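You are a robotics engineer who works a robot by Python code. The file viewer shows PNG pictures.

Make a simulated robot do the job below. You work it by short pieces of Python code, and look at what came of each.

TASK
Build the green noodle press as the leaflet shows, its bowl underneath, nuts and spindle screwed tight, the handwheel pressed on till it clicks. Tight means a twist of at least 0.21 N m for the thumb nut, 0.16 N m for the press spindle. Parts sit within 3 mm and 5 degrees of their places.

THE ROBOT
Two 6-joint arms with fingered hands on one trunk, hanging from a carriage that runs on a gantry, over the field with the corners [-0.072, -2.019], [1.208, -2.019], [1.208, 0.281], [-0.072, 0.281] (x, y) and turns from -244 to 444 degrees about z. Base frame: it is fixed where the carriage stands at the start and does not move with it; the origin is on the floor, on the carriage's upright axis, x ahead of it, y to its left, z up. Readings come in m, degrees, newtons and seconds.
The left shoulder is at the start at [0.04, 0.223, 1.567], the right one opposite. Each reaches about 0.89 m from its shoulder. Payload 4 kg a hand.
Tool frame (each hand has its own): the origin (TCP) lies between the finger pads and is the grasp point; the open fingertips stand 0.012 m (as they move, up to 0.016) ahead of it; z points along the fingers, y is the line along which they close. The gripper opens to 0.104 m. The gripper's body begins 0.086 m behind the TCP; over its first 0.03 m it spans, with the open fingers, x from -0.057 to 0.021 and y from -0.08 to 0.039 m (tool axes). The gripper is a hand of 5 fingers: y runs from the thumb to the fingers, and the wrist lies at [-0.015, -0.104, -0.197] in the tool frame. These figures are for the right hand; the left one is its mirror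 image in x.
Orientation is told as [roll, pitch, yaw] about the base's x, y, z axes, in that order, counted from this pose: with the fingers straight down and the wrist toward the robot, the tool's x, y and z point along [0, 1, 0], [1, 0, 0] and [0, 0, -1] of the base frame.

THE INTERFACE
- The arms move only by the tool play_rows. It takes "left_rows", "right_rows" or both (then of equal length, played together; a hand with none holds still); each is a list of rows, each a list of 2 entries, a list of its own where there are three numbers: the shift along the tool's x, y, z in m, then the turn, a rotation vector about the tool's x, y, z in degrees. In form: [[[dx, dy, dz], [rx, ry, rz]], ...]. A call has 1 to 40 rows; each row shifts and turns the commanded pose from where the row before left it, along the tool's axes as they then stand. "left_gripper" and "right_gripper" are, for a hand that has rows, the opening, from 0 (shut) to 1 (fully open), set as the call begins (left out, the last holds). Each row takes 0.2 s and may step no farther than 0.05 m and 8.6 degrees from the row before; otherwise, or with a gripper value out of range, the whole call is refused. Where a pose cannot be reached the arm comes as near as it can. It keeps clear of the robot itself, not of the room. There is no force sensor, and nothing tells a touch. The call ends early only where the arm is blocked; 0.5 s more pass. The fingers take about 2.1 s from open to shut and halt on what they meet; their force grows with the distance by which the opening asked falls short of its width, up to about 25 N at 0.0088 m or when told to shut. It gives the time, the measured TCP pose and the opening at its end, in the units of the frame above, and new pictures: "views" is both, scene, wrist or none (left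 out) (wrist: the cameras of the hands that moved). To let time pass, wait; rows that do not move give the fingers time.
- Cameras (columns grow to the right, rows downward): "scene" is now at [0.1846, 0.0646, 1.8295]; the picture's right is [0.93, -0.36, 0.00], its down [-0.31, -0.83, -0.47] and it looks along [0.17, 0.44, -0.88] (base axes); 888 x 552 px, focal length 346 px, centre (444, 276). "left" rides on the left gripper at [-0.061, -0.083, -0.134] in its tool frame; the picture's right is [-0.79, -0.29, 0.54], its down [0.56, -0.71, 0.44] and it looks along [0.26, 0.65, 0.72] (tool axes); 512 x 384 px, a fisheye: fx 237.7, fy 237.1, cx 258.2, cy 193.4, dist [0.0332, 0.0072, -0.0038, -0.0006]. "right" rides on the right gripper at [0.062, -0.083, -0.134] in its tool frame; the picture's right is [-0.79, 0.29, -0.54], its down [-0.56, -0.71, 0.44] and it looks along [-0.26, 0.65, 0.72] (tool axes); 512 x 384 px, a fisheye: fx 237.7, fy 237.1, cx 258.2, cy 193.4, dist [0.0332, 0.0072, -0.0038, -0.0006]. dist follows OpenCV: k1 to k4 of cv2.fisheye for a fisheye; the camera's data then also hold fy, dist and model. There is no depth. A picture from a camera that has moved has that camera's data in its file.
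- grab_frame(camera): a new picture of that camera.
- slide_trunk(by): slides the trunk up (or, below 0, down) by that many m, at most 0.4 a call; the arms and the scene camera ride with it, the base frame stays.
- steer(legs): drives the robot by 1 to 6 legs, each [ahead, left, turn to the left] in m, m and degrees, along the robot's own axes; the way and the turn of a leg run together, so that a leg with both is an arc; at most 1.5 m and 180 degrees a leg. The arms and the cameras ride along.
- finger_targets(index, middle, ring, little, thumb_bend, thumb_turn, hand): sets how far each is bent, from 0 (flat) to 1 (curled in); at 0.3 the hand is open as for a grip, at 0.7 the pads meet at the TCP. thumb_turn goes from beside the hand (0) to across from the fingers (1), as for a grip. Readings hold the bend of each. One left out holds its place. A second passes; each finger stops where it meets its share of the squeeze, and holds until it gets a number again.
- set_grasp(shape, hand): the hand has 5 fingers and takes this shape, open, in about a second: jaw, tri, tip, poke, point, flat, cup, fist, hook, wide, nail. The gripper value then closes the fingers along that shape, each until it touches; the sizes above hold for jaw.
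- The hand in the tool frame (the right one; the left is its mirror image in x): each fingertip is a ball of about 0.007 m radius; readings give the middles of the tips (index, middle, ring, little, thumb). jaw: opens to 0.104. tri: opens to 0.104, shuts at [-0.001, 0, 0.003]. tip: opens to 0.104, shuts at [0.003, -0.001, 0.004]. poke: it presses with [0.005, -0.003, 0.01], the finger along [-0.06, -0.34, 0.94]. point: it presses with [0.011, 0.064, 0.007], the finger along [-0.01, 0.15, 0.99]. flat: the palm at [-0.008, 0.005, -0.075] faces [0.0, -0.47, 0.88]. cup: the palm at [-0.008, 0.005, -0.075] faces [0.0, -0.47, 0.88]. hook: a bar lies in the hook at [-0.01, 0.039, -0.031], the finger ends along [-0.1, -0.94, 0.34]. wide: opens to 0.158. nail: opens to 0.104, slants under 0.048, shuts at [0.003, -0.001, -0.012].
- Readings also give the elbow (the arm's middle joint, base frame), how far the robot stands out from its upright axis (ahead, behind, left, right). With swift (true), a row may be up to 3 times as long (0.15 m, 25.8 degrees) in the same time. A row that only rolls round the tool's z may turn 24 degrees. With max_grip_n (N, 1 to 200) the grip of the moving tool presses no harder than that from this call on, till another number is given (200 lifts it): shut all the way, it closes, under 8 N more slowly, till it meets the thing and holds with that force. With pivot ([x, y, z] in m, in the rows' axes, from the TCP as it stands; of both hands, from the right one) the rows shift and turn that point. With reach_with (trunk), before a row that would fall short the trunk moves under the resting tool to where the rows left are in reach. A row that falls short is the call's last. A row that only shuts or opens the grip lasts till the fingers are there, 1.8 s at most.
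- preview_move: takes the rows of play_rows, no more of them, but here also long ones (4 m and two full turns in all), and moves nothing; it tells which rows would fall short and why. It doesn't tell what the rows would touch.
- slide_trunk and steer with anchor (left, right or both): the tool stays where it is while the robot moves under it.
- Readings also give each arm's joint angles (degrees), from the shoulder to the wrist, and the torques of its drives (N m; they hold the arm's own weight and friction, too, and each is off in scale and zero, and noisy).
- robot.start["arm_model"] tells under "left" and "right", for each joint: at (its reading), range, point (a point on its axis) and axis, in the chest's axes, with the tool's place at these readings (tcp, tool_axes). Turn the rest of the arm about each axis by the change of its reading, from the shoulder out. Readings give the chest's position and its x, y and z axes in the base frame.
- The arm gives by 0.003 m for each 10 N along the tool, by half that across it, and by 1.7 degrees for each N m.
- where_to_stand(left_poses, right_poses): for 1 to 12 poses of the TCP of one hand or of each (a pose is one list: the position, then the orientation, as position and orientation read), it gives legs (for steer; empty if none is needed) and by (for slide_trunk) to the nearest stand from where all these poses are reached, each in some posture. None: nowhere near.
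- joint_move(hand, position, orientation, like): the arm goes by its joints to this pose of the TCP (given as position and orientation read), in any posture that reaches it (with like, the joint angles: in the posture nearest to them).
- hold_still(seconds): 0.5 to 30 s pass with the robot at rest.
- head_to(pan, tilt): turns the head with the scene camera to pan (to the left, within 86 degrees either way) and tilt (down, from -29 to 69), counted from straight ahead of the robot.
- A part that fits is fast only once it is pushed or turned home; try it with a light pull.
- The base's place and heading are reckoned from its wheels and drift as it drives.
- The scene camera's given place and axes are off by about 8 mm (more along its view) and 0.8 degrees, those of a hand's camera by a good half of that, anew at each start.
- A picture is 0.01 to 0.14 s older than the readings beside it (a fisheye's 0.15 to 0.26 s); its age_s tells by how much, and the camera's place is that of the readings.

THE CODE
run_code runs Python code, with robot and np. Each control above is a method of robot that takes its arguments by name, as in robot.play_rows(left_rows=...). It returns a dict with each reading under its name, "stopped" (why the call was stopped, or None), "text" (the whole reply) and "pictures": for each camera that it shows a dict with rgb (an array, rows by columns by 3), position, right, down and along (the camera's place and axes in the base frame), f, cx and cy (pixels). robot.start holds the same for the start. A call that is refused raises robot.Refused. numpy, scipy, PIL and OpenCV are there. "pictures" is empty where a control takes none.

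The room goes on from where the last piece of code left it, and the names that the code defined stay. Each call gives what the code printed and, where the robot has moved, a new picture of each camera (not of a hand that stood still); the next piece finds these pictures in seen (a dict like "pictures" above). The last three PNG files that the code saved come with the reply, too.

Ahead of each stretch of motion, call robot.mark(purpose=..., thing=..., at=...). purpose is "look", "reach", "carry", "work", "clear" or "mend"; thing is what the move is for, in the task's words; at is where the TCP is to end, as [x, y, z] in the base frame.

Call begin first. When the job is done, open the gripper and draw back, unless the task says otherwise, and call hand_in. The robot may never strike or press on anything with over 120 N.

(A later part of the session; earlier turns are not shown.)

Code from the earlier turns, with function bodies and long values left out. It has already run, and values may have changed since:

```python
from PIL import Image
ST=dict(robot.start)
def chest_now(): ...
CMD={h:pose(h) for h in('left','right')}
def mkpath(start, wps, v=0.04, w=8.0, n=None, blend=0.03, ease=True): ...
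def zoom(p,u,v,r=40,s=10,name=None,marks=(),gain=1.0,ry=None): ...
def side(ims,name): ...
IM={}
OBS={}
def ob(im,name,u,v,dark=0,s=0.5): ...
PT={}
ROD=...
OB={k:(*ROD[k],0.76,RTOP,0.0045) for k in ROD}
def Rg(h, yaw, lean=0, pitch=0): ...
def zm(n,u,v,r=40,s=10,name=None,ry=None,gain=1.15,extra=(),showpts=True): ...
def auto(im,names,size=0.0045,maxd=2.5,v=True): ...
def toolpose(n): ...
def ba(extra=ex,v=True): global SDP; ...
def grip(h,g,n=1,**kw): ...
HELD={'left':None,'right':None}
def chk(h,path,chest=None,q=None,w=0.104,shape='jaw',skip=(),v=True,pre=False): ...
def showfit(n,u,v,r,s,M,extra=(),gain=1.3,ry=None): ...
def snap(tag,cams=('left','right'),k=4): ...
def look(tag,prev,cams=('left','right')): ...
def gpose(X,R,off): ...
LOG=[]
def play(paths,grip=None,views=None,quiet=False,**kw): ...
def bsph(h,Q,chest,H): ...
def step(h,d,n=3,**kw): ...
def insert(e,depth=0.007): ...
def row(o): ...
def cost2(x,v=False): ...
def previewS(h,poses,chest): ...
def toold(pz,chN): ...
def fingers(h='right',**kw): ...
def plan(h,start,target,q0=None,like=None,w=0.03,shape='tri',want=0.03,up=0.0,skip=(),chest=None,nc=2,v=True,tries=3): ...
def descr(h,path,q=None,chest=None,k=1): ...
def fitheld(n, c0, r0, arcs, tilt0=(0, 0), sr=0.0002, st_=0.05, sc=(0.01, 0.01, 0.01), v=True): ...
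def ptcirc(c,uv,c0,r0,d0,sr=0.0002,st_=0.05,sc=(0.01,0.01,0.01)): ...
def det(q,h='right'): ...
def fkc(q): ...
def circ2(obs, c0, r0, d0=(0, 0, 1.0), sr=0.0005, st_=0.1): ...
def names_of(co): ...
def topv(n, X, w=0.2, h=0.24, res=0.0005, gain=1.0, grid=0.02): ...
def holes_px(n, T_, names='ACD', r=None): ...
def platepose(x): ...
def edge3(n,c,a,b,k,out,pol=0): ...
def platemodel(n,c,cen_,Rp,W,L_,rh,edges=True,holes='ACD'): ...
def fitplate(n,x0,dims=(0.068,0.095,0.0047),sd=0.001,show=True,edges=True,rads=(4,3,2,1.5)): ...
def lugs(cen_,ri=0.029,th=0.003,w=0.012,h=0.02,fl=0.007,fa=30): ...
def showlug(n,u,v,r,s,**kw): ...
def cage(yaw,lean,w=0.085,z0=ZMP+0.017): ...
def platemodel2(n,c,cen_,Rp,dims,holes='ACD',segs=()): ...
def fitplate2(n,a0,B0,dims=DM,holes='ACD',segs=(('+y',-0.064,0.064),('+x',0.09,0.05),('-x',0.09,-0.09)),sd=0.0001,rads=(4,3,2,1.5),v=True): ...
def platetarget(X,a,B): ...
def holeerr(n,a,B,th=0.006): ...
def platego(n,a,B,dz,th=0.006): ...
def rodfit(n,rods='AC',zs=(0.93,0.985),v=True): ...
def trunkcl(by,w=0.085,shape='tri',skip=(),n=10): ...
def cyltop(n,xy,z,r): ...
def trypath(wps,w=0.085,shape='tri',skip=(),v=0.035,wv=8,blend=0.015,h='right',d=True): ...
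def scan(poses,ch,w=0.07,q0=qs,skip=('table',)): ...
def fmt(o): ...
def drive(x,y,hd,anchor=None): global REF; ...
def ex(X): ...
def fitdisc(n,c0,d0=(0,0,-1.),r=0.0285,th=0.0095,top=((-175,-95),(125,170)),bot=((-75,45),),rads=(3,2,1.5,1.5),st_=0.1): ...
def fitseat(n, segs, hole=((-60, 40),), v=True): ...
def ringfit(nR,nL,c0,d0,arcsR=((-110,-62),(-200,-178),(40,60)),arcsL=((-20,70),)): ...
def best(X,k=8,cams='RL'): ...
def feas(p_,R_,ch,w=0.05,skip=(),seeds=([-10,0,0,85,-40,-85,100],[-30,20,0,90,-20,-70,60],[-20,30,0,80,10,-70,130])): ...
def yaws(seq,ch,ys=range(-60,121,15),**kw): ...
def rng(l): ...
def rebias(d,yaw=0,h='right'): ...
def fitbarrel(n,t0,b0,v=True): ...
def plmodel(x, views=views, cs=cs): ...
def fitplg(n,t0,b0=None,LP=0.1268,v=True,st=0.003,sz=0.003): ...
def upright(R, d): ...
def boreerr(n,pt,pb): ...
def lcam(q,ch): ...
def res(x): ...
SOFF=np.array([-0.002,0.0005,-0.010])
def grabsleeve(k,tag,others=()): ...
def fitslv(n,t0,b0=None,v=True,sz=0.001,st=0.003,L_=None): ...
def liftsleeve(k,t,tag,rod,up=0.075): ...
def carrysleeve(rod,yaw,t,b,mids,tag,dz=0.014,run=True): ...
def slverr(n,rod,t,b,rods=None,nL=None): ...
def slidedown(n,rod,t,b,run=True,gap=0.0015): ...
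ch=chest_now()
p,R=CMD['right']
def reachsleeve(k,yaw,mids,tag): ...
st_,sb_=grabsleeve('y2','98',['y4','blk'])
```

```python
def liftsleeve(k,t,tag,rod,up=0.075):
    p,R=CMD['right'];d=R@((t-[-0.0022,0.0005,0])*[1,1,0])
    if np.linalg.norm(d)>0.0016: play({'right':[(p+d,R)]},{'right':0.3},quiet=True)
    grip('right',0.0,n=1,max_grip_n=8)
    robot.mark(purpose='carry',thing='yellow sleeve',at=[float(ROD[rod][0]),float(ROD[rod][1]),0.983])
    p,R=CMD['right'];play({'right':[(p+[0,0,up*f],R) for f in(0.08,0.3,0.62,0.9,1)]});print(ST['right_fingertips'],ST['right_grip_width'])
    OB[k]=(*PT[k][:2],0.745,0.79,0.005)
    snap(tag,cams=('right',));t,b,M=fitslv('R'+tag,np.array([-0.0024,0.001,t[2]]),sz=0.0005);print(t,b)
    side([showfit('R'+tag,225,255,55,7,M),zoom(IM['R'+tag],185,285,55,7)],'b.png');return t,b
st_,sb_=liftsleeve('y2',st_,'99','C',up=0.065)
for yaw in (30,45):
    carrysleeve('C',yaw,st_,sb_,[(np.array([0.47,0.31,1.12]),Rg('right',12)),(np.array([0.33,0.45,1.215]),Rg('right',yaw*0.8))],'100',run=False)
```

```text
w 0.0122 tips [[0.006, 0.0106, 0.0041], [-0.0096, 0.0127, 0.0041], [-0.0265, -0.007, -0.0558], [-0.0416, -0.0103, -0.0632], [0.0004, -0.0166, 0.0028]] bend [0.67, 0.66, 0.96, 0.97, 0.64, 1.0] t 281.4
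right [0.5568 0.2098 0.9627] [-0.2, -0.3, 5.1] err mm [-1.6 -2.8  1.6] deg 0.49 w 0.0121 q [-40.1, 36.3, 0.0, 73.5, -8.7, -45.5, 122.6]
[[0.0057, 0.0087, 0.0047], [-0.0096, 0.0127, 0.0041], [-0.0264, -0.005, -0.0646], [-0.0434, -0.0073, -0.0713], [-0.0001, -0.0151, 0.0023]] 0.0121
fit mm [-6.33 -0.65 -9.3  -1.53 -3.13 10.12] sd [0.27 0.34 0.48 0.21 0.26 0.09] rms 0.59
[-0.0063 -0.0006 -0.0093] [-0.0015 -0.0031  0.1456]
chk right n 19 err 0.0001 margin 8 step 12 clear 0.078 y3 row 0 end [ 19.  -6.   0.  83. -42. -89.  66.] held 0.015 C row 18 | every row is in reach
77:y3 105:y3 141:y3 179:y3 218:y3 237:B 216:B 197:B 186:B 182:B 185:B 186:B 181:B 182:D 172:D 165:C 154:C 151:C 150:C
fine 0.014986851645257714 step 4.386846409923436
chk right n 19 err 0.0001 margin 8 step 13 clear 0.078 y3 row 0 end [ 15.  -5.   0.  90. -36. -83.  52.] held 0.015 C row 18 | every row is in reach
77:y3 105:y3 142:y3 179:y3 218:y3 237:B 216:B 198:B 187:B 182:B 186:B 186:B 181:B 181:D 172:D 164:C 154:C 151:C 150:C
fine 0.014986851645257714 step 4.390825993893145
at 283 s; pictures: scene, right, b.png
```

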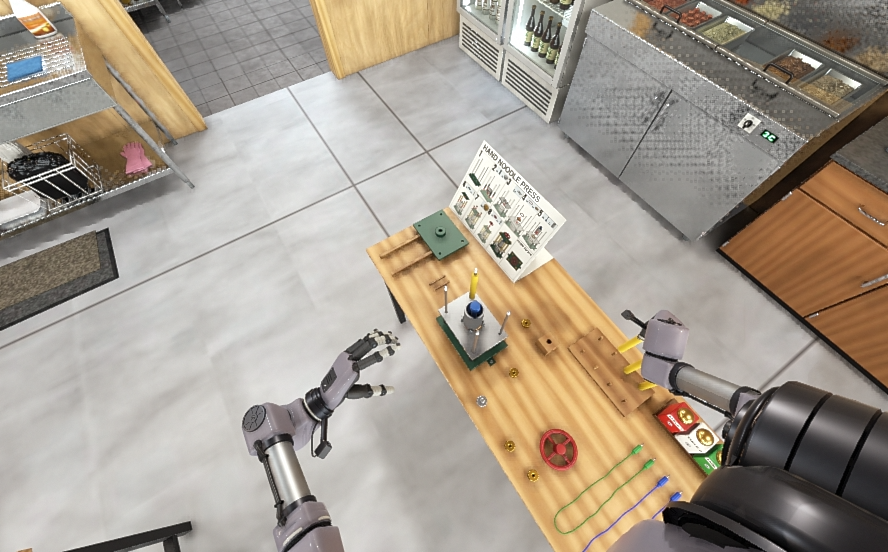

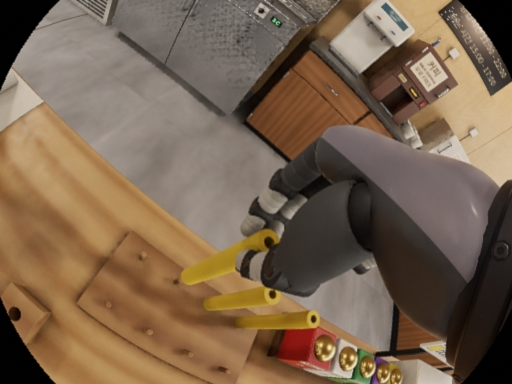

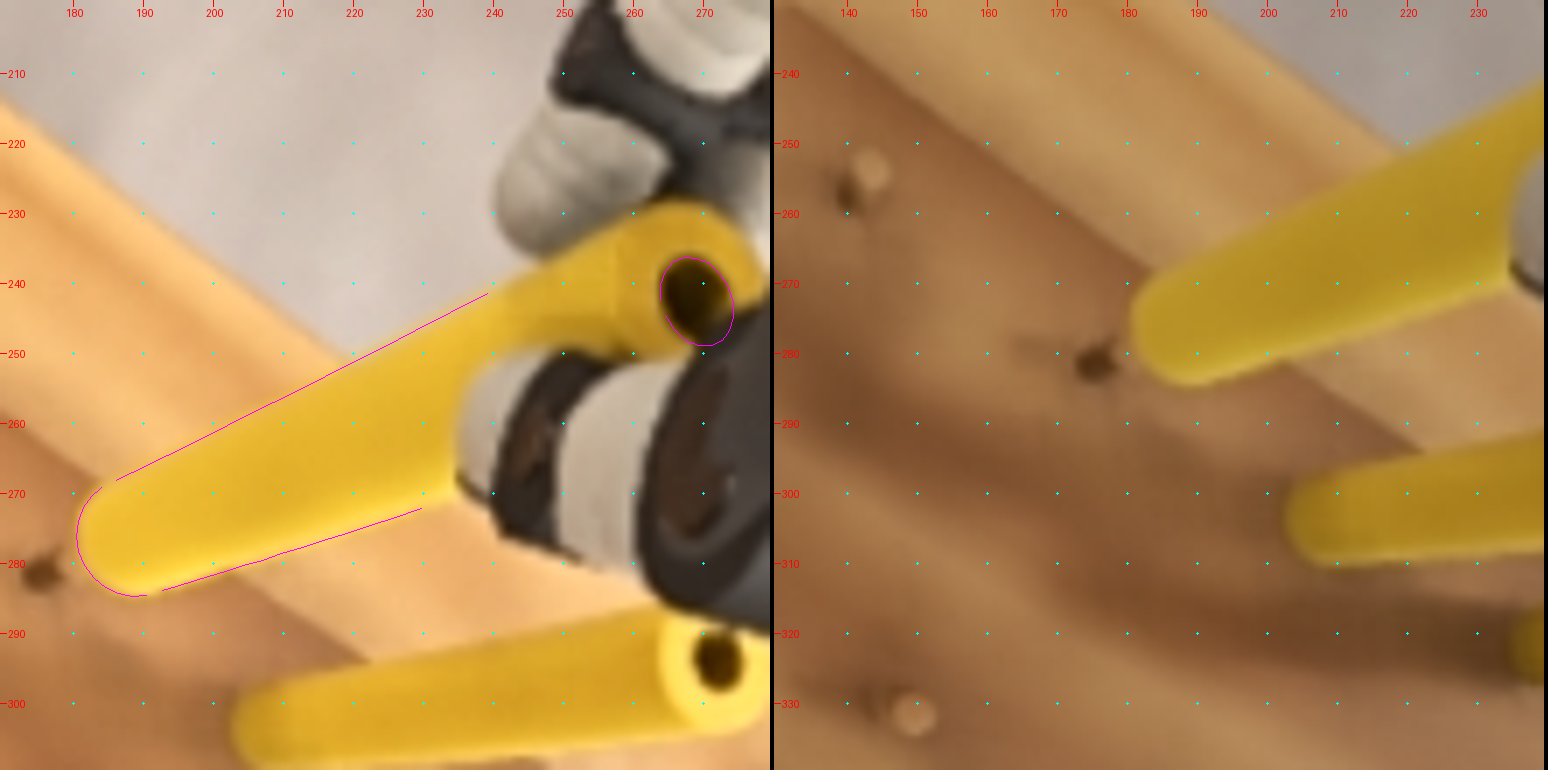

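```python
import time;time.sleep(1.0)
snap('99b',cams=('right',));t,b,M=fitslv('R99b',st_,sb_,sz=0.0005);print(t,b,ST['right_fingertips'],ST['time'])
```

```text
fit mm [-6.38 -0.58 -9.21 -1.53 -3.1  10.12] sd [0.27 0.34 0.48 0.22 0.26 0.1 ] rms 0.55
[-0.0064 -0.0006 -0.0092] [-0.0015 -0.0031  0.1457] [[0.0057, 0.0087, 0.0047], [-0.0096, 0.0127, 0.0041], [-0.0264, -0.005, -0.0646], [-0.0434, -0.0073, -0.0713], [-0.0001, -0.0151, 0.0023]] 282.9
at 283 s; pictures: none, as the robot has not moved
```

```python
carrysleeve('C',40,st_,sb_,[(np.array([0.47,0.31,1.12]),Rg('right',12)),(np.array([0.33,0.45,1.215]),Rg('right',30))],'100',dz=0.012)
auto('R100',['n1','n2','blk','y3','y4','sL'],maxd=2.5);ba(ex,v=False)
zm('R100',220,300,100,4.5,'b.png',ry=84)
```

```text
chk right n 19 err 0.0001 margin 8 step 12 clear 0.078 y3 row 0 end [ 16.  -6.   0.  87. -39. -85.  57.] held 0.013 C row 18 | every row is in reach
77:y3 105:y3 142:y3 179:y3 218:y3 237:B 216:B 198:B 186:B 182:B 186:B 186:B 180:B 180:D 171:D 163:C 152:C 149:C 148:C
fine 0.01298685164525749 step 4.391585968939069
right [0.1634 0.5949 1.1757] [-2.1, -0.6, 39.7] err mm [-0.9 -1.5 -1.5] deg 0.56 w 0.0112 q [16.5, -5.9, 0.0, 86.7, -39.0, -84.9, 57.1]
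R100 gA(0.0,0.5) gB(0.1,0.4) gC(-0.0,0.6) gD(-0.1,0.5) boss(-0.1,0.4)
R100 n1(-0.3,0.3) n2(0.2,0.2) blk(-0.9,-1.2) y3(0.3,-0.0) y4(0.2,0.0) sL MISS
 big R100 blk [0.8 1.2]
at 287 s; pictures: scene, right, b.png
```

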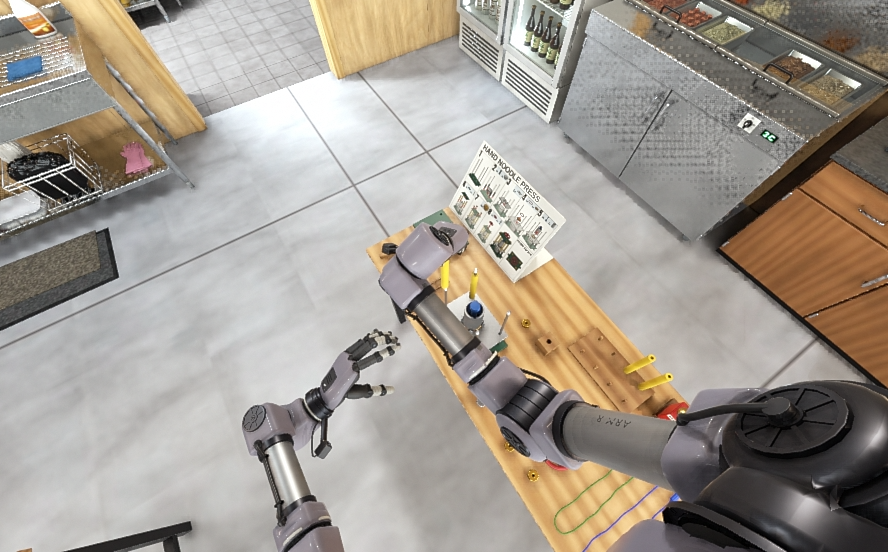

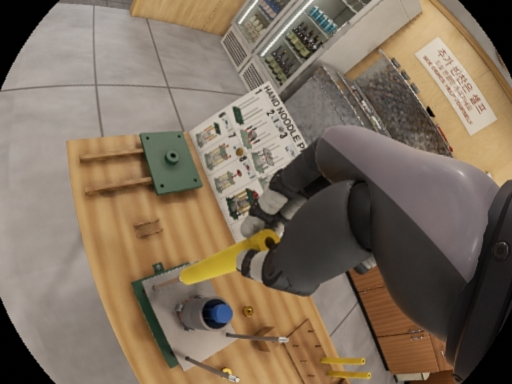

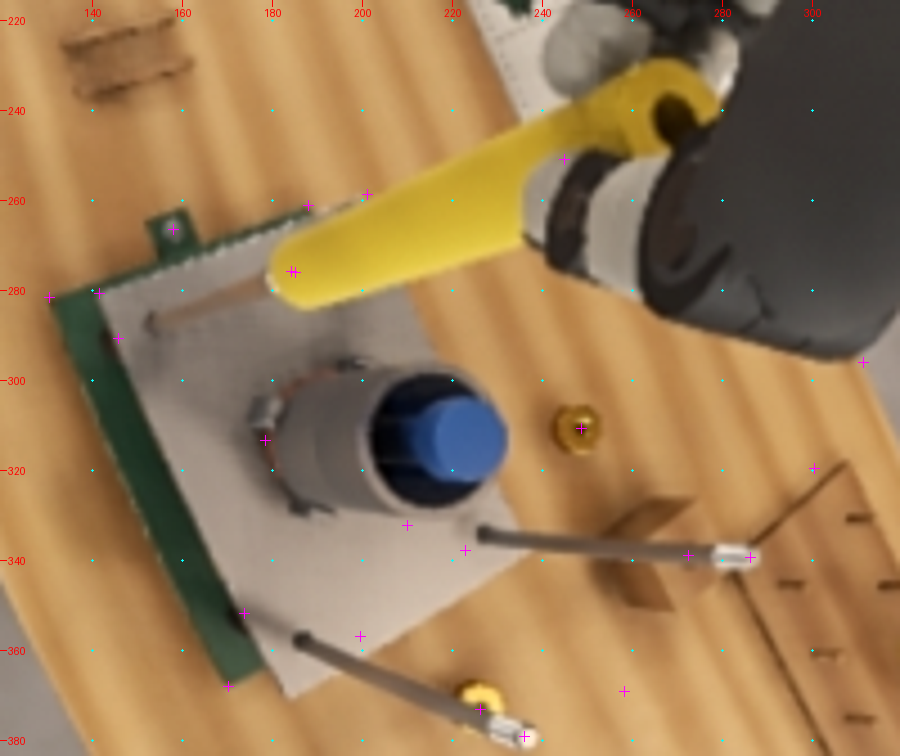

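```python
OBS.pop(('R100','blk'));OBS.pop(('R100','n2'))
ob('R100','tA',236.3,379.3,s=0.5);ob('R100','tB',286.4,339.2,s=0.5)
ba(ex,v=False);print(ST['right_fingertips'])
st_,sb_,e=slverr('R100','C',st_,sb_,'AB')
rodfit('R100','C',zs=(0.87,0.985))
zm('R100',250,240,40,10,'b.png')
```

```text
[[0.006, 0.0077, 0.0034], [-0.0105, 0.012, 0.0035], [-0.0268, -0.0044, -0.0652], [-0.0434, -0.0073, -0.0713], [-0.0001, -0.0151, 0.0023]]
fit mm [-6.92 -0.57 -9.26 -0.14 -3.27 10.09] sd [0.27 0.34 0.48 0.22 0.27 0.09] rms 0.72
fit mm [0.3  0.05 3.79] sd [0.41 0.45 0.09] rms 0.55
t,b [-0.0069 -0.0006 -0.0093] [-0.0001 -0.0033  0.1456] bottom-tip [-1.25 -0.72 10.45] minus rod off [-1.56 -0.77] tilt [ 0.54 -0.12]
fit mm [0.92 0.03 3.73] sd [1.96 0.21 0.16] rms 0.52
at 287 s; pictures: a.png, b.png
```

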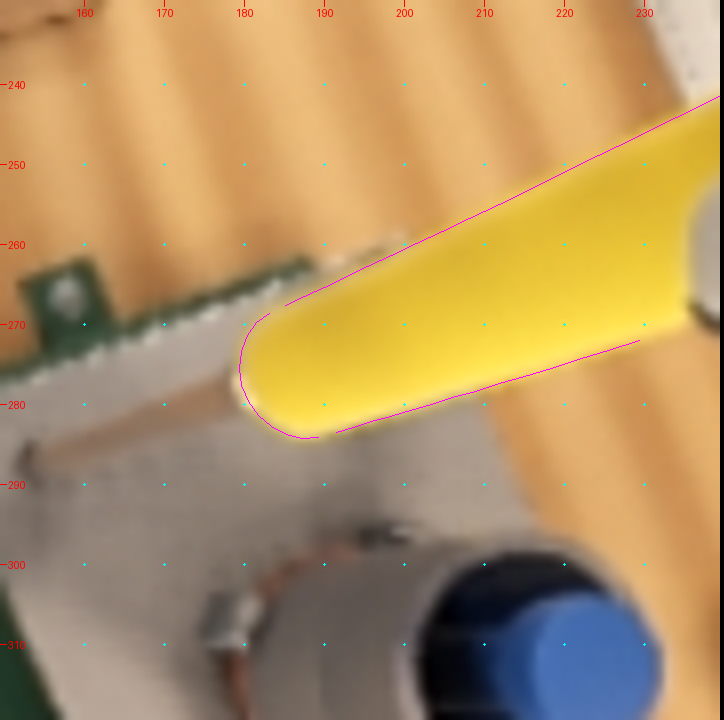

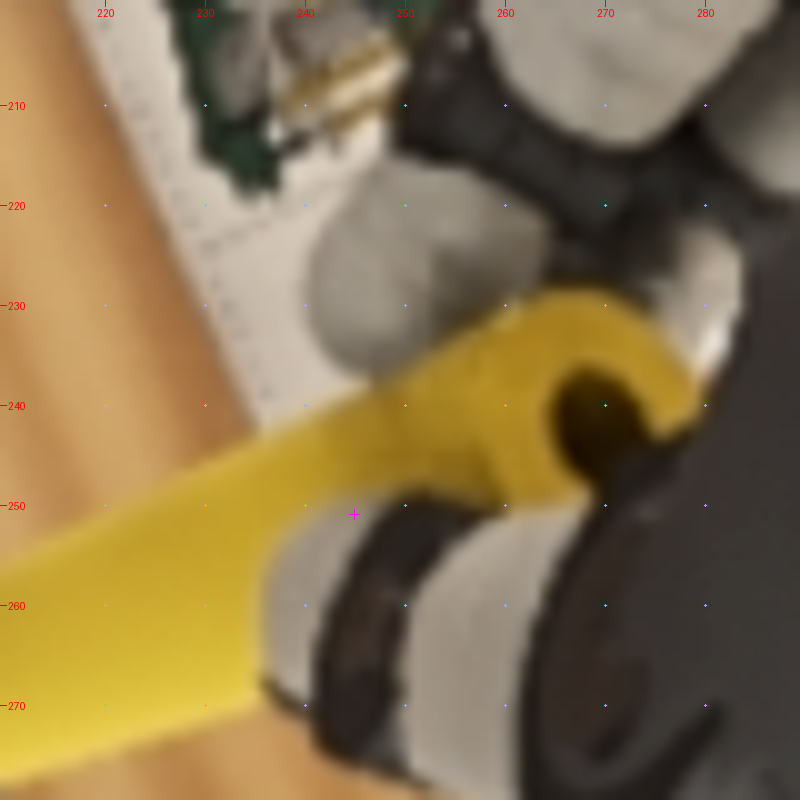

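```python
step('right',[0.0012,0.0006,-0.007],n=2)
look('101','100',cams=('right',))
st_,sb_,e=slverr('R101','C',st_,sb_,'AB');rodfit('R101','C',zs=(0.87,0.985));print(ST['right_fingertips'])
```

```text
right [0.1654 0.596  1.1705] [-2.0, -0.8, 39.6] err mm [-0.1 -1.   0.3] deg 0.49 w 0.0112 q [16.4, -5.5, 0.0, 86.0, -38.6, -84.1, 57.7]
fit mm [-7.07 -0.54 -9.18  0.4  -3.25  9.98] sd [0.27 0.34 0.48 0.22 0.28 0.1 ] rms 0.89
fit mm [ 0.38 -0.42  3.81] sd [0.4  0.44 0.09] rms 0.59
t,b [-0.0071 -0.0005 -0.0092] [ 0.0004 -0.0033  0.1456] bottom-tip [-0.59  0.25  5.94] minus rod off [-0.97  0.67] tilt [ 0.69 -0.45]
fit mm [ 1.07 -0.18  3.68] sd [1.96 0.21 0.16] rms 0.57
[[0.006, 0.0077, 0.0034], [-0.0105, 0.012, 0.0035], [-0.0268, -0.0044, -0.0652], [-0.0434, -0.0073, -0.0713], [-0.0001, -0.0151, 0.0023]]
at 288 s; pictures: scene, right, a.png
```

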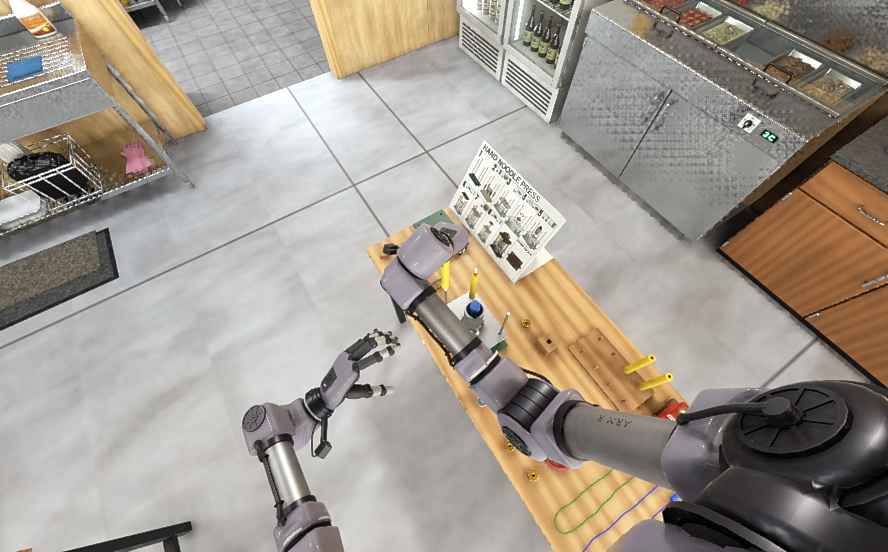

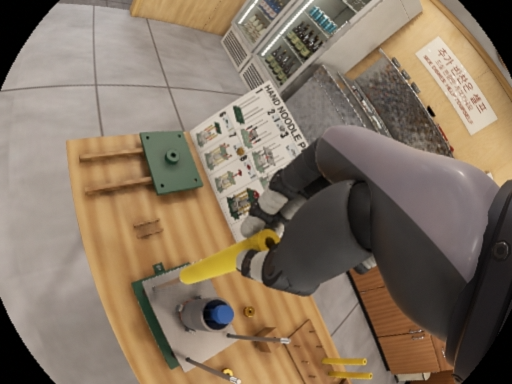

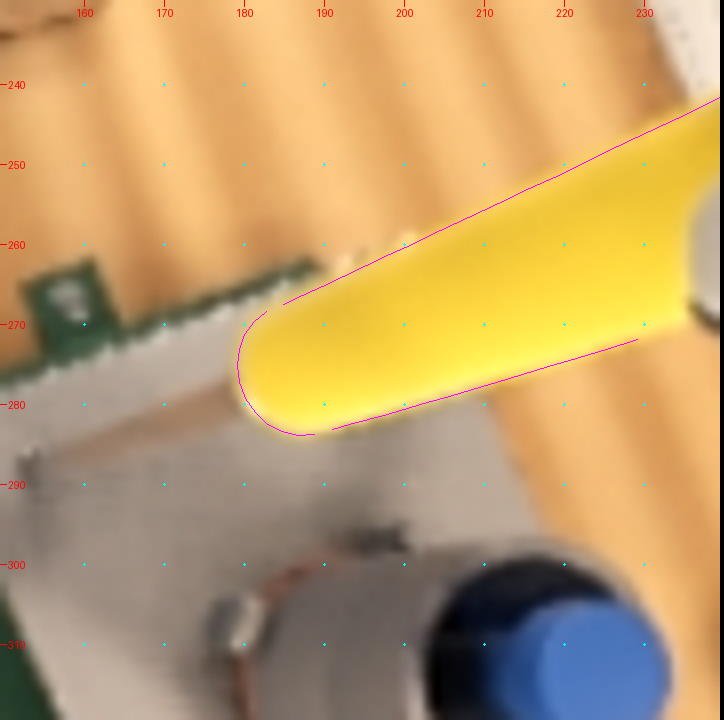

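```python
insert(np.array([-0.0007,0.0004,0.0055]),0.010)
look('102','101',cams=('right',))
st2,sb2,e=slverr('R102','C',st_,sb_,'AB');rodfit('R102','C',zs=(0.87,0.975))
print(LOG[-2]['tq'],LOG[-1]['tq'],ST['right_fingertips'])
```

```text
right [0.1668 0.5957 1.1536] [-2.0, -0.7, 39.6] err mm [ 0.6 -0.9 -1.1] deg 0.52 w 0.0104 q [15.7, -5.0, 0.0, 83.9, -38.3, -82.0, 59.3]
fit mm [-7.07 -0.42 -9.16  1.04 -4.56 10.04] sd [0.27 0.34 0.48 0.19 0.24 0.09] rms 0.61
fit mm [0.2  0.32 3.81] sd [0.37 0.41 0.08] rms 0.56
t,b [-0.0071 -0.0004 -0.0092] [ 0.001  -0.0046  0.1456] bottom-tip [ 1.35 -0.29 -9.61] minus rod off [ 1.14 -0.61] tilt [ 1.22 -0.21]
fit mm [1.03 0.3  3.71] sd [1.95 0.2  0.15] rms 0.49
[13.05  0.13 -0.28  7.47 -1.4   0.62  0.42] [13.38 -0.05 -0.26  8.21 -1.53  0.62  0.42] [[0.0062, 0.0084, 0.0042], [-0.0105, 0.012, 0.0035], [-0.0268, -0.0044, -0.0652], [-0.0434, -0.0073, -0.0713], [-0.0001, -0.0151, 0.0023]]
at 289 s; pictures: scene, right, a.png
```

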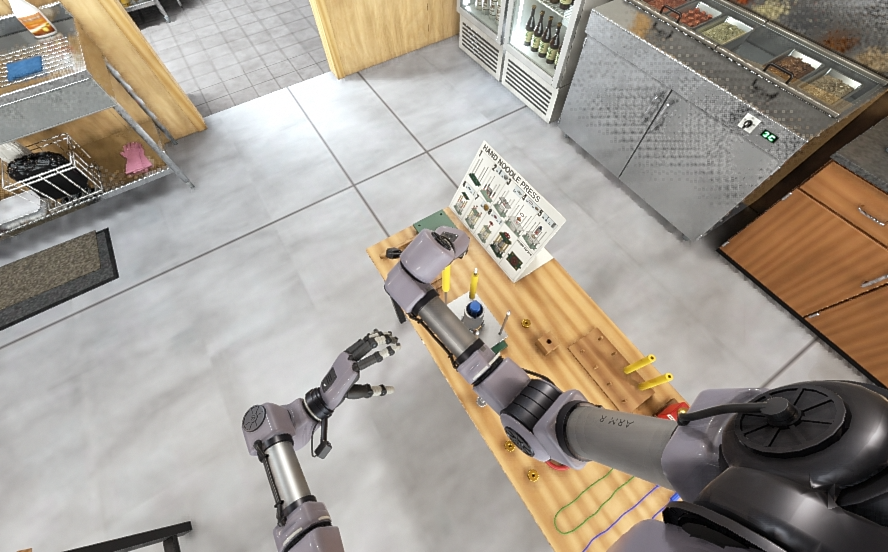

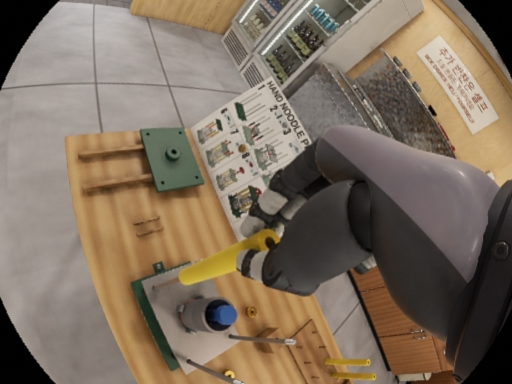

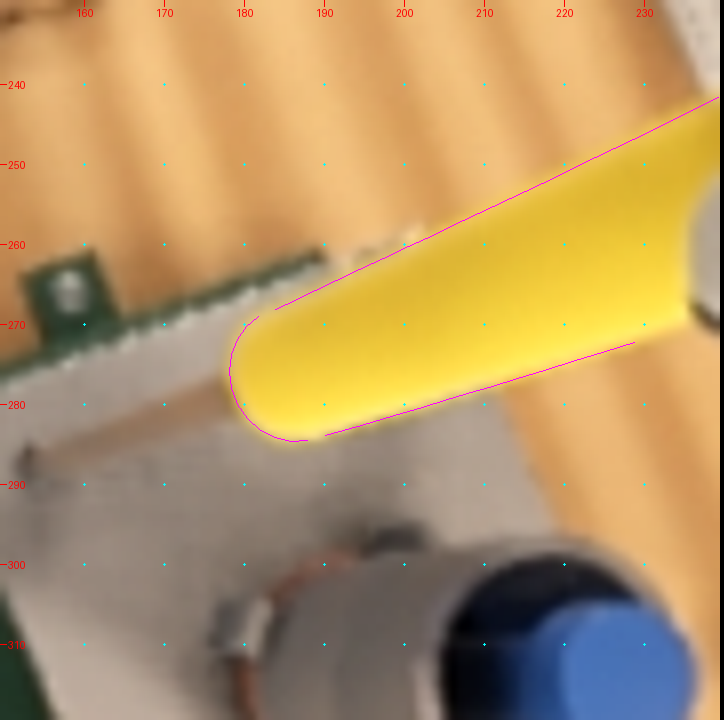

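```python
path=slidedown('R102','C',st2,sb2,gap=0.001)
look('103','102',cams=('right',))
print(LOG[-2]['tq'],LOG[-1]['tq'])
t,b,M=fitslv('R103',st2,sb2,sz=0.0005);p,R=toolpose('R103');print(p+R@t,p+R@b,t,b)
showfit('R103',225,260,60,7,M).save('a.png')
OB['yC']=(*PT['tC'][:2],0.83,0.993,0.0105)
p,R=CMD['right'];R_=Rg('right',0);tg=gpose(PT['y3']+[0,0,0.038],R_,SOFF)
path=trypath([(p+[0,0,0.085],R),(np.array([0.40,0.38,1.075]),Rg('right',22)),(tg[0]+[-0.01,0.005,0.035],R_),tg],w=0.045,v=0.045,d=False)
```

```text
chk right n 11 err 0.0000 margin 18 step 6 clear 0.047 plunger row 10 end [ 20.  -4.   0.  44. -48. -55.  85.]  | every row is in reach
right [0.1623 0.5948 0.9836] [-2.8, -1.3, 40.1] err mm [ 0.6 -2.1  0.2] deg 0.43 w 0.0105 q [19.0, -3.5, 0.0, 45.0, -47.5, -55.3, 84.4]
[13.38 -0.05 -0.26  8.21 -1.53  0.62  0.42] [11.89 -3.19  0.15  6.25 -0.6   0.33  0.28]
fit mm [-7.32  0.74 -9.34  0.83 -3.36 10.21] sd [0.3  0.36 0.49 0.2  0.23 0.08] rms 0.78
[0.1683 0.5898 0.9949] [0.1678 0.5901 0.8399] [-0.0073  0.0007 -0.0093] [ 0.0008 -0.0034  0.1454]
chk right n 19 err 0.0001 margin 18 step 11 clear 0.011 C row 0 end [-41.  32.   0.  67. -13. -40. 130.]  | every row is in reach
11:C 21:C 45:C 53:D 55:D 55:B 44:B 60:B 93:B 130:B 162:B 182:B 160:y3 119:y3 83:y3 58:y3 35:y3 25:y3 23:y3
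at 291 s; pictures: scene, right, a.png
```

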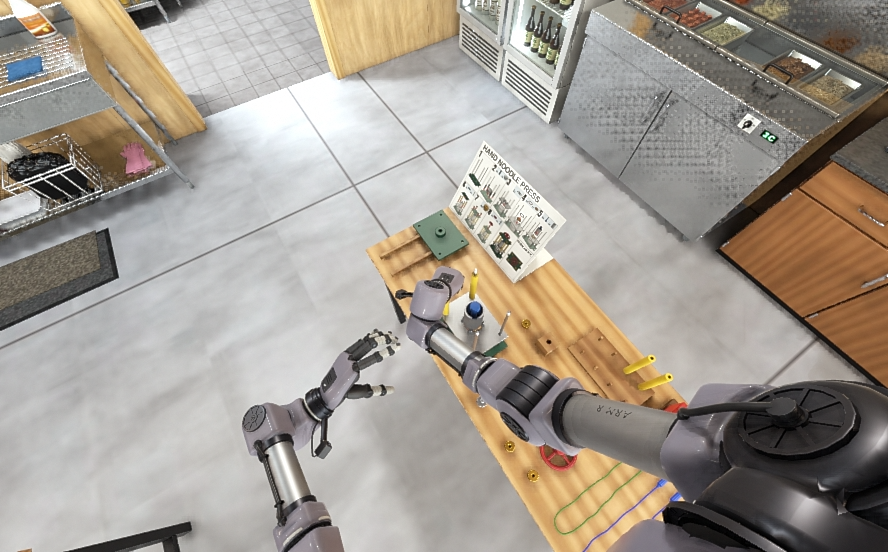

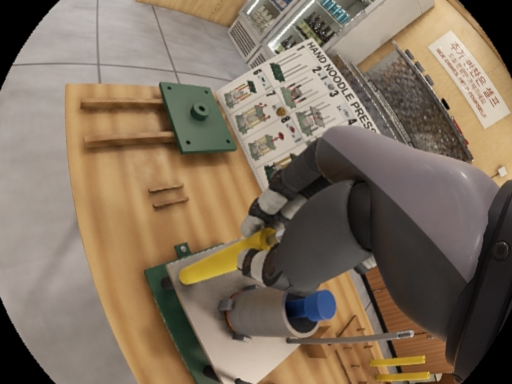

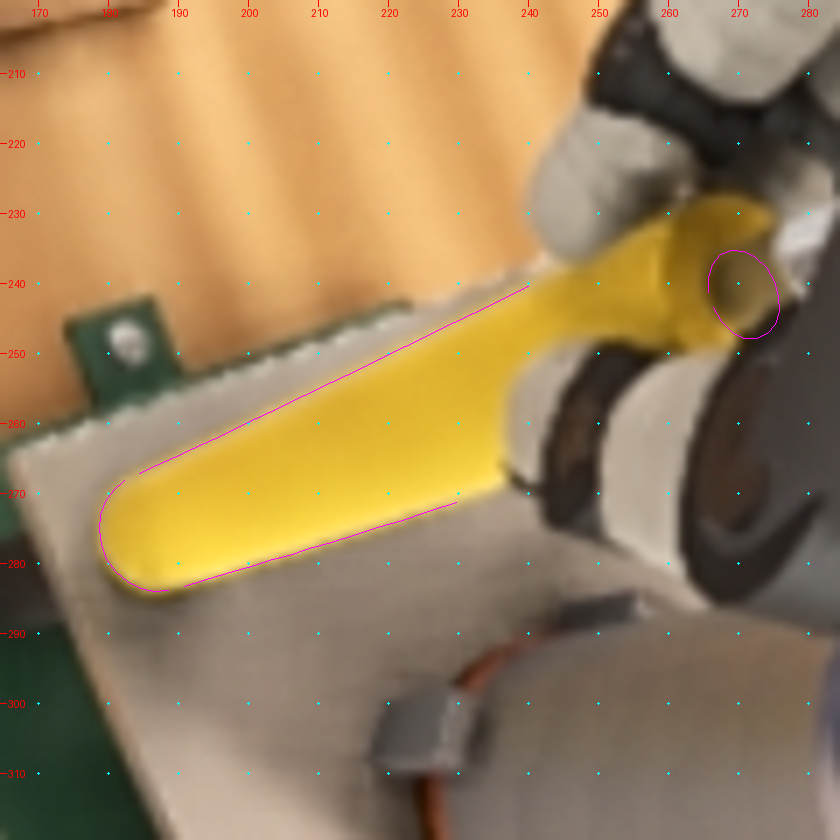

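```python
robot.mark(purpose='clear',thing='yellow sleeve',at=[0.162,0.595,1.07])
grip('right',0.42,n=1,max_grip_n=200)
SOFF=np.array([-0.0005,0.0005,-0.010])
p,R=CMD['right']
reachsleeve('y3',0,[(p+[0,0,0.09],R),(np.array([0.40,0.38,1.08]),Rg('right',22))],'104')
st_,sb_=grabsleeve('y3','104',[])
```

```text
w 0.0436 tips [[0.0085, 0.0297, 0.0046], [-0.0098, 0.0283, 0.0041], [-0.0255, -0.0073, -0.0564], [-0.0424, -0.0087, -0.0627], [-0.0002, -0.0295, 0.0027]] bend [0.53, 0.53, 0.96, 0.97, 0.56, 1.0] t 292.7
chk right n 19 err 0.0001 margin 17 step 11 clear 0.011 C row 0 end [-42.  32.   0.  67. -13. -40. 130.]  | every row is in reach
11:C 21:C 50:C 57:D 58:D 61:B 49:B 63:B 95:B 132:B 163:B 185:B 162:y3 121:y3 84:y3 58:y3 36:y3 26:y3 23:y3
right [0.5552 0.141  0.9355] [-0.5, 0.2, 0.0] err mm [-1.1 -5.4  1.4] deg 0.54 w 0.0424 q [-42.4, 32.2, 0.0, 67.3, -13.0, -40.3, 129.9]
R104 y3(-0.3,0.2)
right [0.5546 0.149  0.8949] [0.0, 0.0, 0.0] err mm [-2.4 -2.6  0.8] deg 0.49 w 0.0424 q [-32.6, 27.9, 0.0, 51.9, -19.8, -33.0, 130.6]
fit mm [-2.68  3.78 -9.45 -2.63  3.6  10.18] sd [0.43 0.57 0.82 0.28 0.37 0.1 ] rms 0.41
[-0.0027  0.0038 -0.0094] [-0.0026  0.0036  0.1456] [[0.0082, 0.0292, 0.0042], [-0.0098, 0.0283, 0.0041], [-0.0254, -0.0068, -0.0554], [-0.0417, -0.0087, -0.0622], [0.0001, -0.0302, 0.0035]]
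at 298 s; pictures: scene, right, b.png
```

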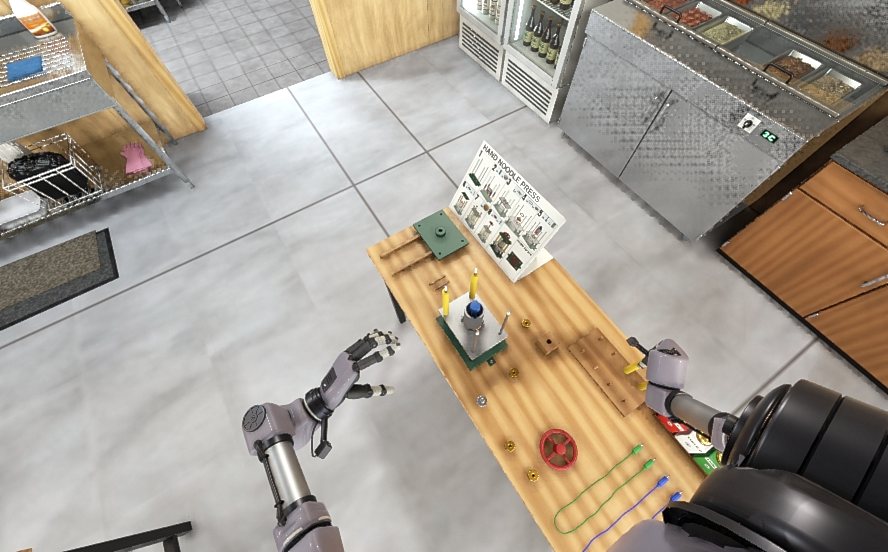

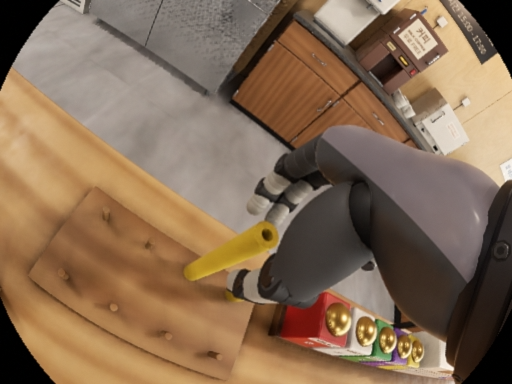

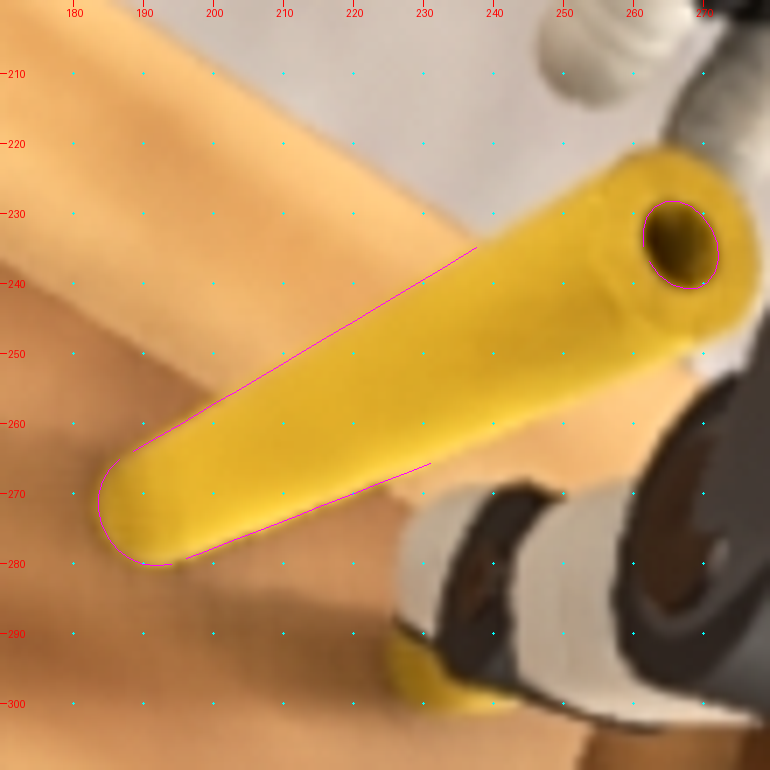

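```python
def liftsleeve(k,t,tag,rod,up=0.075):
    p,R=CMD['right'];d=R@((t-[-0.001,0.001,0])*[1,1,0])
    if np.linalg.norm(d)>0.0016: play({'right':[(p+d,R)]},{'right':0.3},quiet=True)
    grip('right',0.0,n=1,max_grip_n=8)
    robot.mark(purpose='carry',thing='yellow sleeve',at=[float(ROD[rod][0]),float(ROD[rod][1]),0.983])
    p,R=CMD['right'];play({'right':[(p+[0,0,up*f],R) for f in(0.08,0.3,0.62,0.9,1)]});print(ST['right_fingertips'],ST['right_grip_width'])
    OB[k]=(*PT[k][:2],0.745,0.79,0.005)
    snap(tag,cams=('right',));t,b,M=fitslv('R'+tag,np.array([-0.0024,0.001,t[2]]),sz=0.0005);print(t,b)
    side([showfit('R'+tag,225,255,55,7,M),zoom(IM['R'+tag],185,285,55,7)],'b.png');return t,b
st_,sb_=liftsleeve('y3',st_,'105','B',up=0.06)
for yaw in (20,35):
    carrysleeve('B',yaw,st_,sb_,[(np.array([0.47,0.24,1.11]),Rg('right',5)),(np.array([0.36,0.35,1.2]),Rg('right',yaw*0.8))],'106',run=False)
```

```text
w 0.0088 tips [[0.0067, 0.0121, 0.0055], [-0.0099, 0.0133, 0.0038], [-0.0261, -0.0066, -0.0572], [-0.0421, -0.009, -0.0641], [-0.0002, -0.0155, 0.0033]] bend [0.65, 0.65, 0.96, 0.97, 0.66, 1.0] t 300.4
right [0.5586 0.1463 0.9541] [0.0, -0.1, -0.1] err mm [-1.2 -3.6 -0. ] deg 0.49 w 0.0082 q [-45.9, 34.9, 0.0, 72.7, -10.9, -42.7, 131.2]
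[[0.0062, 0.0124, 0.0042], [-0.0099, 0.0133, 0.0038], [-0.0272, -0.0055, -0.0659], [-0.0423, -0.0063, -0.0699], [0.0, -0.0152, 0.0044]] 0.0082
fit mm [-2.09  0.29 -9.17 -4.54 -0.78 10.11] sd [0.25 0.33 0.47 0.23 0.29 0.1 ] rms 0.43
[-0.0021  0.0003 -0.0092] [-0.0045 -0.0008  0.1458]
chk right n 15 err 0.1046 margin 0 step 19 clear 0.070 y4 row 0 end [-66. 145.   0. 129.  40. -63. 172.] held 0.015 B row 14 | right hand would fall short: row 6 (row 6: joint 1 at its end (1 is at the shoulder); short by 0.02 m and 1.0 degrees; another posture of the arm reaches the last pose; with reach_with the robot looks for a place from which the rows are in reach)
70:y4 98:y4 136:y4 175:y4 215:y4 218:B 222:B 224:B 212:B 204:B 187:B 183:B 184:B 186:B 186:B
fine 0.01494554375873659 step 7.752586206883478
Traceback (most recent call last):
  File "code219", line 13, in <module>
    carrysleeve('B',yaw,st_,sb_,[(np.array([0.47,0.24,1.11]),Rg('right',5)),(np.array([0.36,0.35,1.2]),Rg('right',yaw*0.8))],'106',run=False)
    ~~~~~~~~~~~^^^^^^^^^^^^^^^^^^^^^^^^^^^^^^^^^^^^^^^^^^^^^^^^^^^^^^^^^^^^^^^^^^^^^^^^^^^^^^^^^^^^^^^^^^^^^^^^^^^^^^^^^^^^^^^^^^^^^^^^^^^^^^
  File "code197", line 7, in carrysleeve
    c2=chk('right',path,w=0.02,shape='tri',v=False,pre=True);assert c2['ok'] and c['cl']>0.008 and c2['step']<20
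                                                                    ^^^^^^^^^^^^^^^^^^^^^^^^^^^^^^^^^^^^^^^^^^^^
AssertionError
at 302 s; pictures: scene, right, b.png
```

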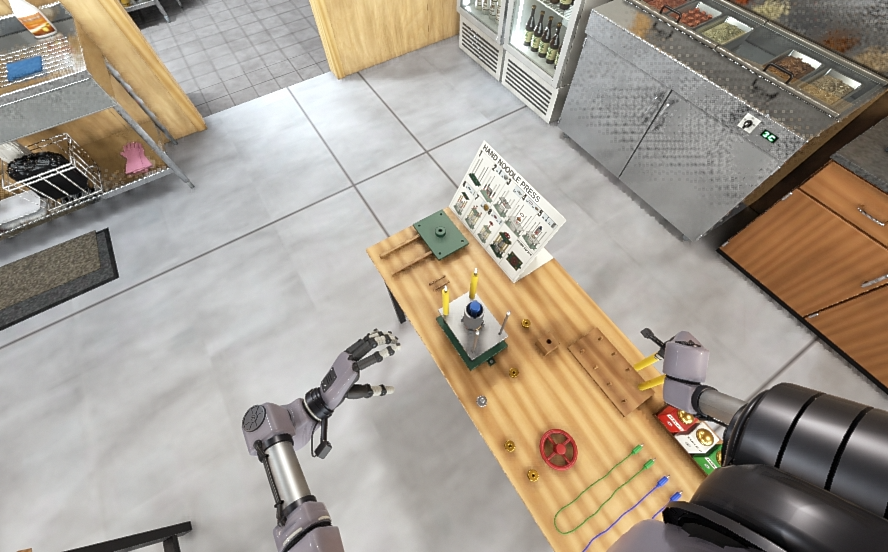

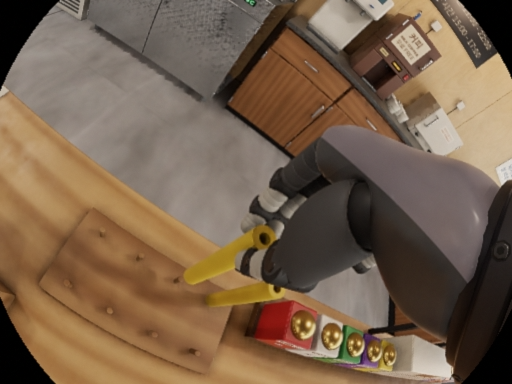

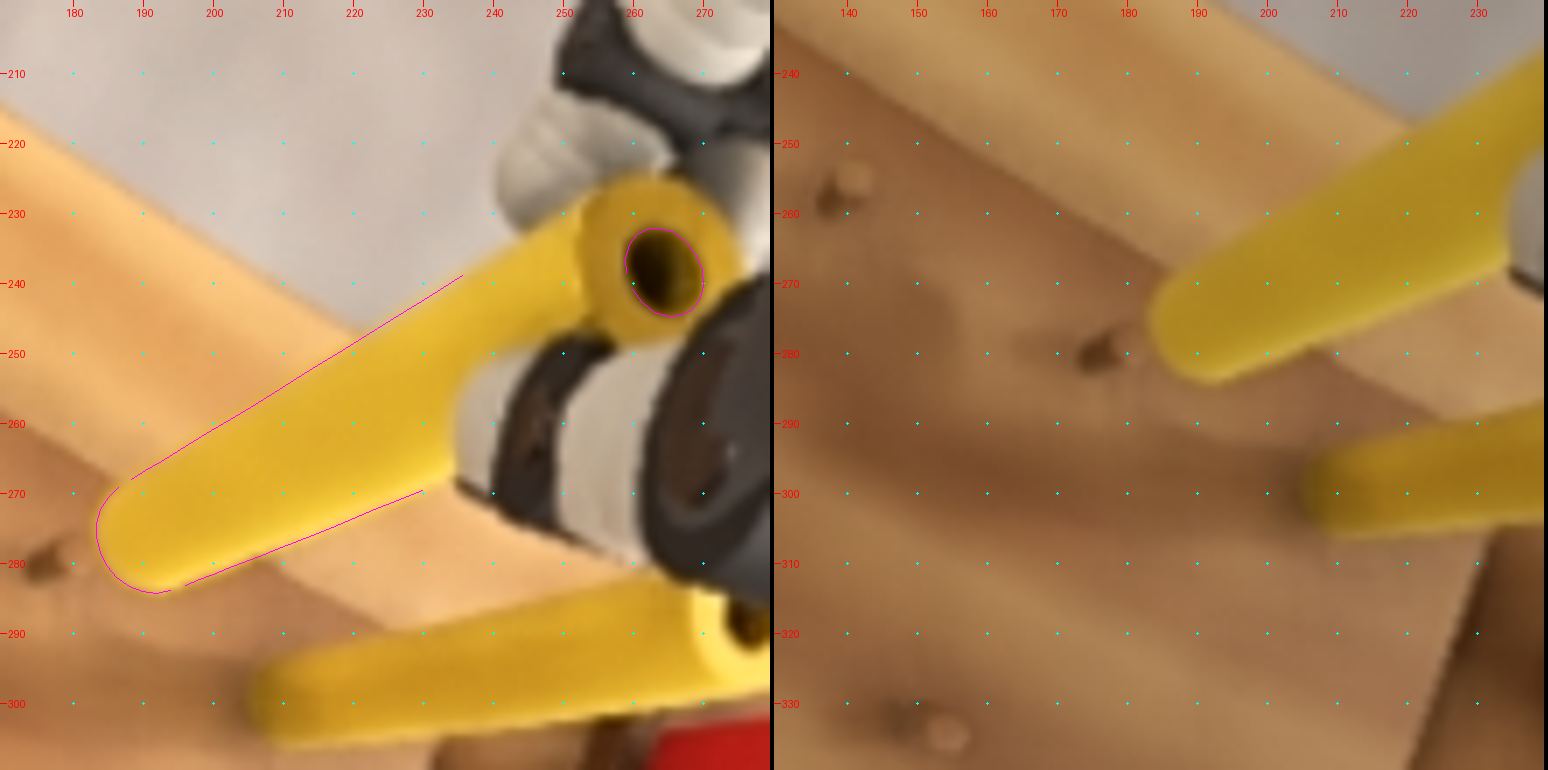

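```python
for yaw,mids in [(20,[(np.array([0.50,0.31,1.07]),Rg('right',5)),(np.array([0.40,0.42,1.19]),Rg('right',12))]),
                 (20,[(np.array([0.50,0.32,1.06]),Rg('right',5)),(np.array([0.40,0.45,1.18]),Rg('right',12))]),
                 (12,[(np.array([0.50,0.32,1.06]),Rg('right',3)),(np.array([0.40,0.44,1.18]),Rg('right',8))])]:
    try: carrysleeve('B',yaw,st_,sb_,mids,'106',run=False,dz=0.012)
    except AssertionError: print('no')
```

```text
chk right n 16 err 0.0001 margin 12 step 11 clear 0.071 y4 row 0 end [ -7.   6.   0. 115. -31. -99.  74.] held 0.013 B row 15 | every row is in reach
71:y4 101:y4 137:y4 174:y4 212:y4 226:B 221:B 205:B 195:B 193:B 187:B 172:B 163:B 153:B 149:B 148:B
fine 0.012945543758736366 step 3.478640460404776
chk right n 16 err 0.0001 margin 13 step 10 clear 0.072 y4 row 0 end [ -7.   6.   0. 115. -31. -99.  74.] held 0.013 B row 15 | every row is in reach
71:y4 102:y4 138:y4 176:y4 215:y4 215:B 209:B 193:B 183:B 182:B 178:B 166:B 163:B 153:B 149:B 148:B
fine 0.012945543758736366 step 3.1291572701763357
chk right n 16 err 0.0001 margin 9 step 10 clear 0.072 y4 row 0 end [  -5.    5.    0.  112.  -33. -103.   79.] held 0.013 B row 15 | every row is in reach
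71:y4 101:y4 136:y4 174:y4 212:y4 216:B 211:B 195:B 184:B 183:B 179:B 166:B 162:B 153:B 149:B 148:B
fine 0.012945543758736366 step 3.173390395390925
at 302 s; pictures: scene
```

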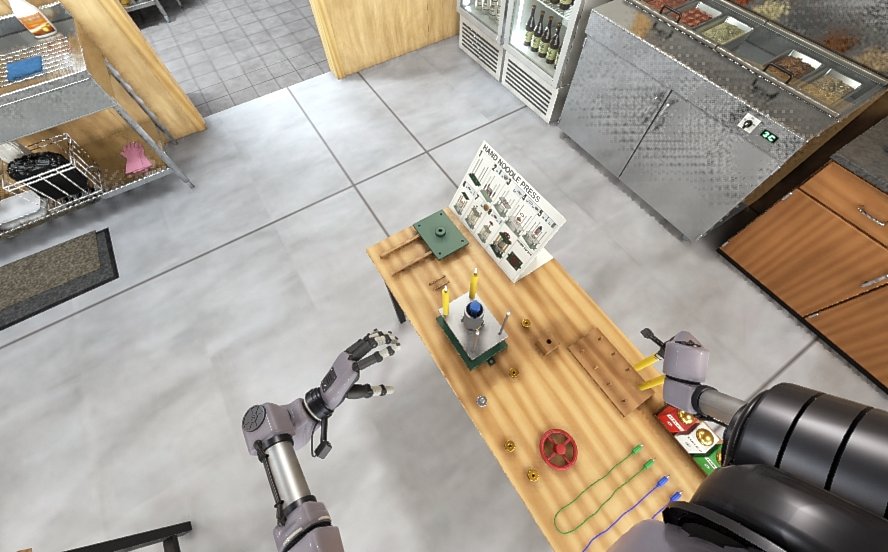

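```python
def carrysleeve(rod,yaw,t,b,mids,tag,dz=0.014,run=True):
    HELD['right']=np.array([[*(b+(t-b)*f),0.011] for f in np.linspace(0.07,0.9,14)])
    R_=upright(Rg('right',yaw),b-t);tg=gpose(PT['t'+rod]+[0,0,dz],R_,b)
    d=mids[-1][0]-tg[0];d[2]=0;d/=np.linalg.norm(d)
    path=trypath(mids+[(tg[0]+d*0.045+[0,0,0.012],R_),tg],w=0.02,v=0.042,d=False)
    c=chk('right',mkpath(CMD['right'],path,0.01,3,blend=0,ease=False)[1:],w=0.02,shape='tri',v=False);print('fine',c['cl'],'step',c['step'])
    c2=chk('right',path,w=0.02,shape='tri',v=False,pre=True);assert c2['ok'] and c['cl']>0.008 and c2['step']<20
    if run:
        play({'right':path});snap(tag);auto('R'+tag,['gA','gB','gC','gD','boss'],maxd=3);ba(ex,v=False)
carrysleeve('B',20,st_,sb_,[(np.array([0.50,0.31,1.07]),Rg('right',5)),(np.array([0.40,0.42,1.185]),Rg('right',12))],'106',dz=0.012)
zm('R106',200,290,110,4.2,'b.png',ry=94)
Image.fromarray(IM['L106']['rgb']).resize((1024,768),Image.BICUBIC).save('a.png')
```

```text
chk right n 16 err 0.0001 margin 13 step 11 clear 0.071 y4 row 0 end [ -7.   6.   0. 115. -31. -99.  74.] held 0.013 B row 15 | every row is in reach
71:y4 100:y4 136:y4 172:y4 209:y4 226:B 223:B 206:B 194:B 190:B 186:B 171:B 161:B 152:B 149:B 148:B
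fine 0.012945543758736366 step 3.4832879440998994
right [0.2653 0.442  1.1785] [0.3, 0.0, 19.9] err mm [-1.5 -0.6  1. ] deg 0.73 w 0.0079 q [-6.6, 5.9, 0.0, 114.8, -31.0, -99.7, 73.3]
R106 gA(-0.8,0.3) gB(-0.7,0.2) gC(-0.6,0.2) gD(-0.7,0.2) boss(-0.6,0.2)
at 305 s; pictures: scene, right, b.png, a.png
```

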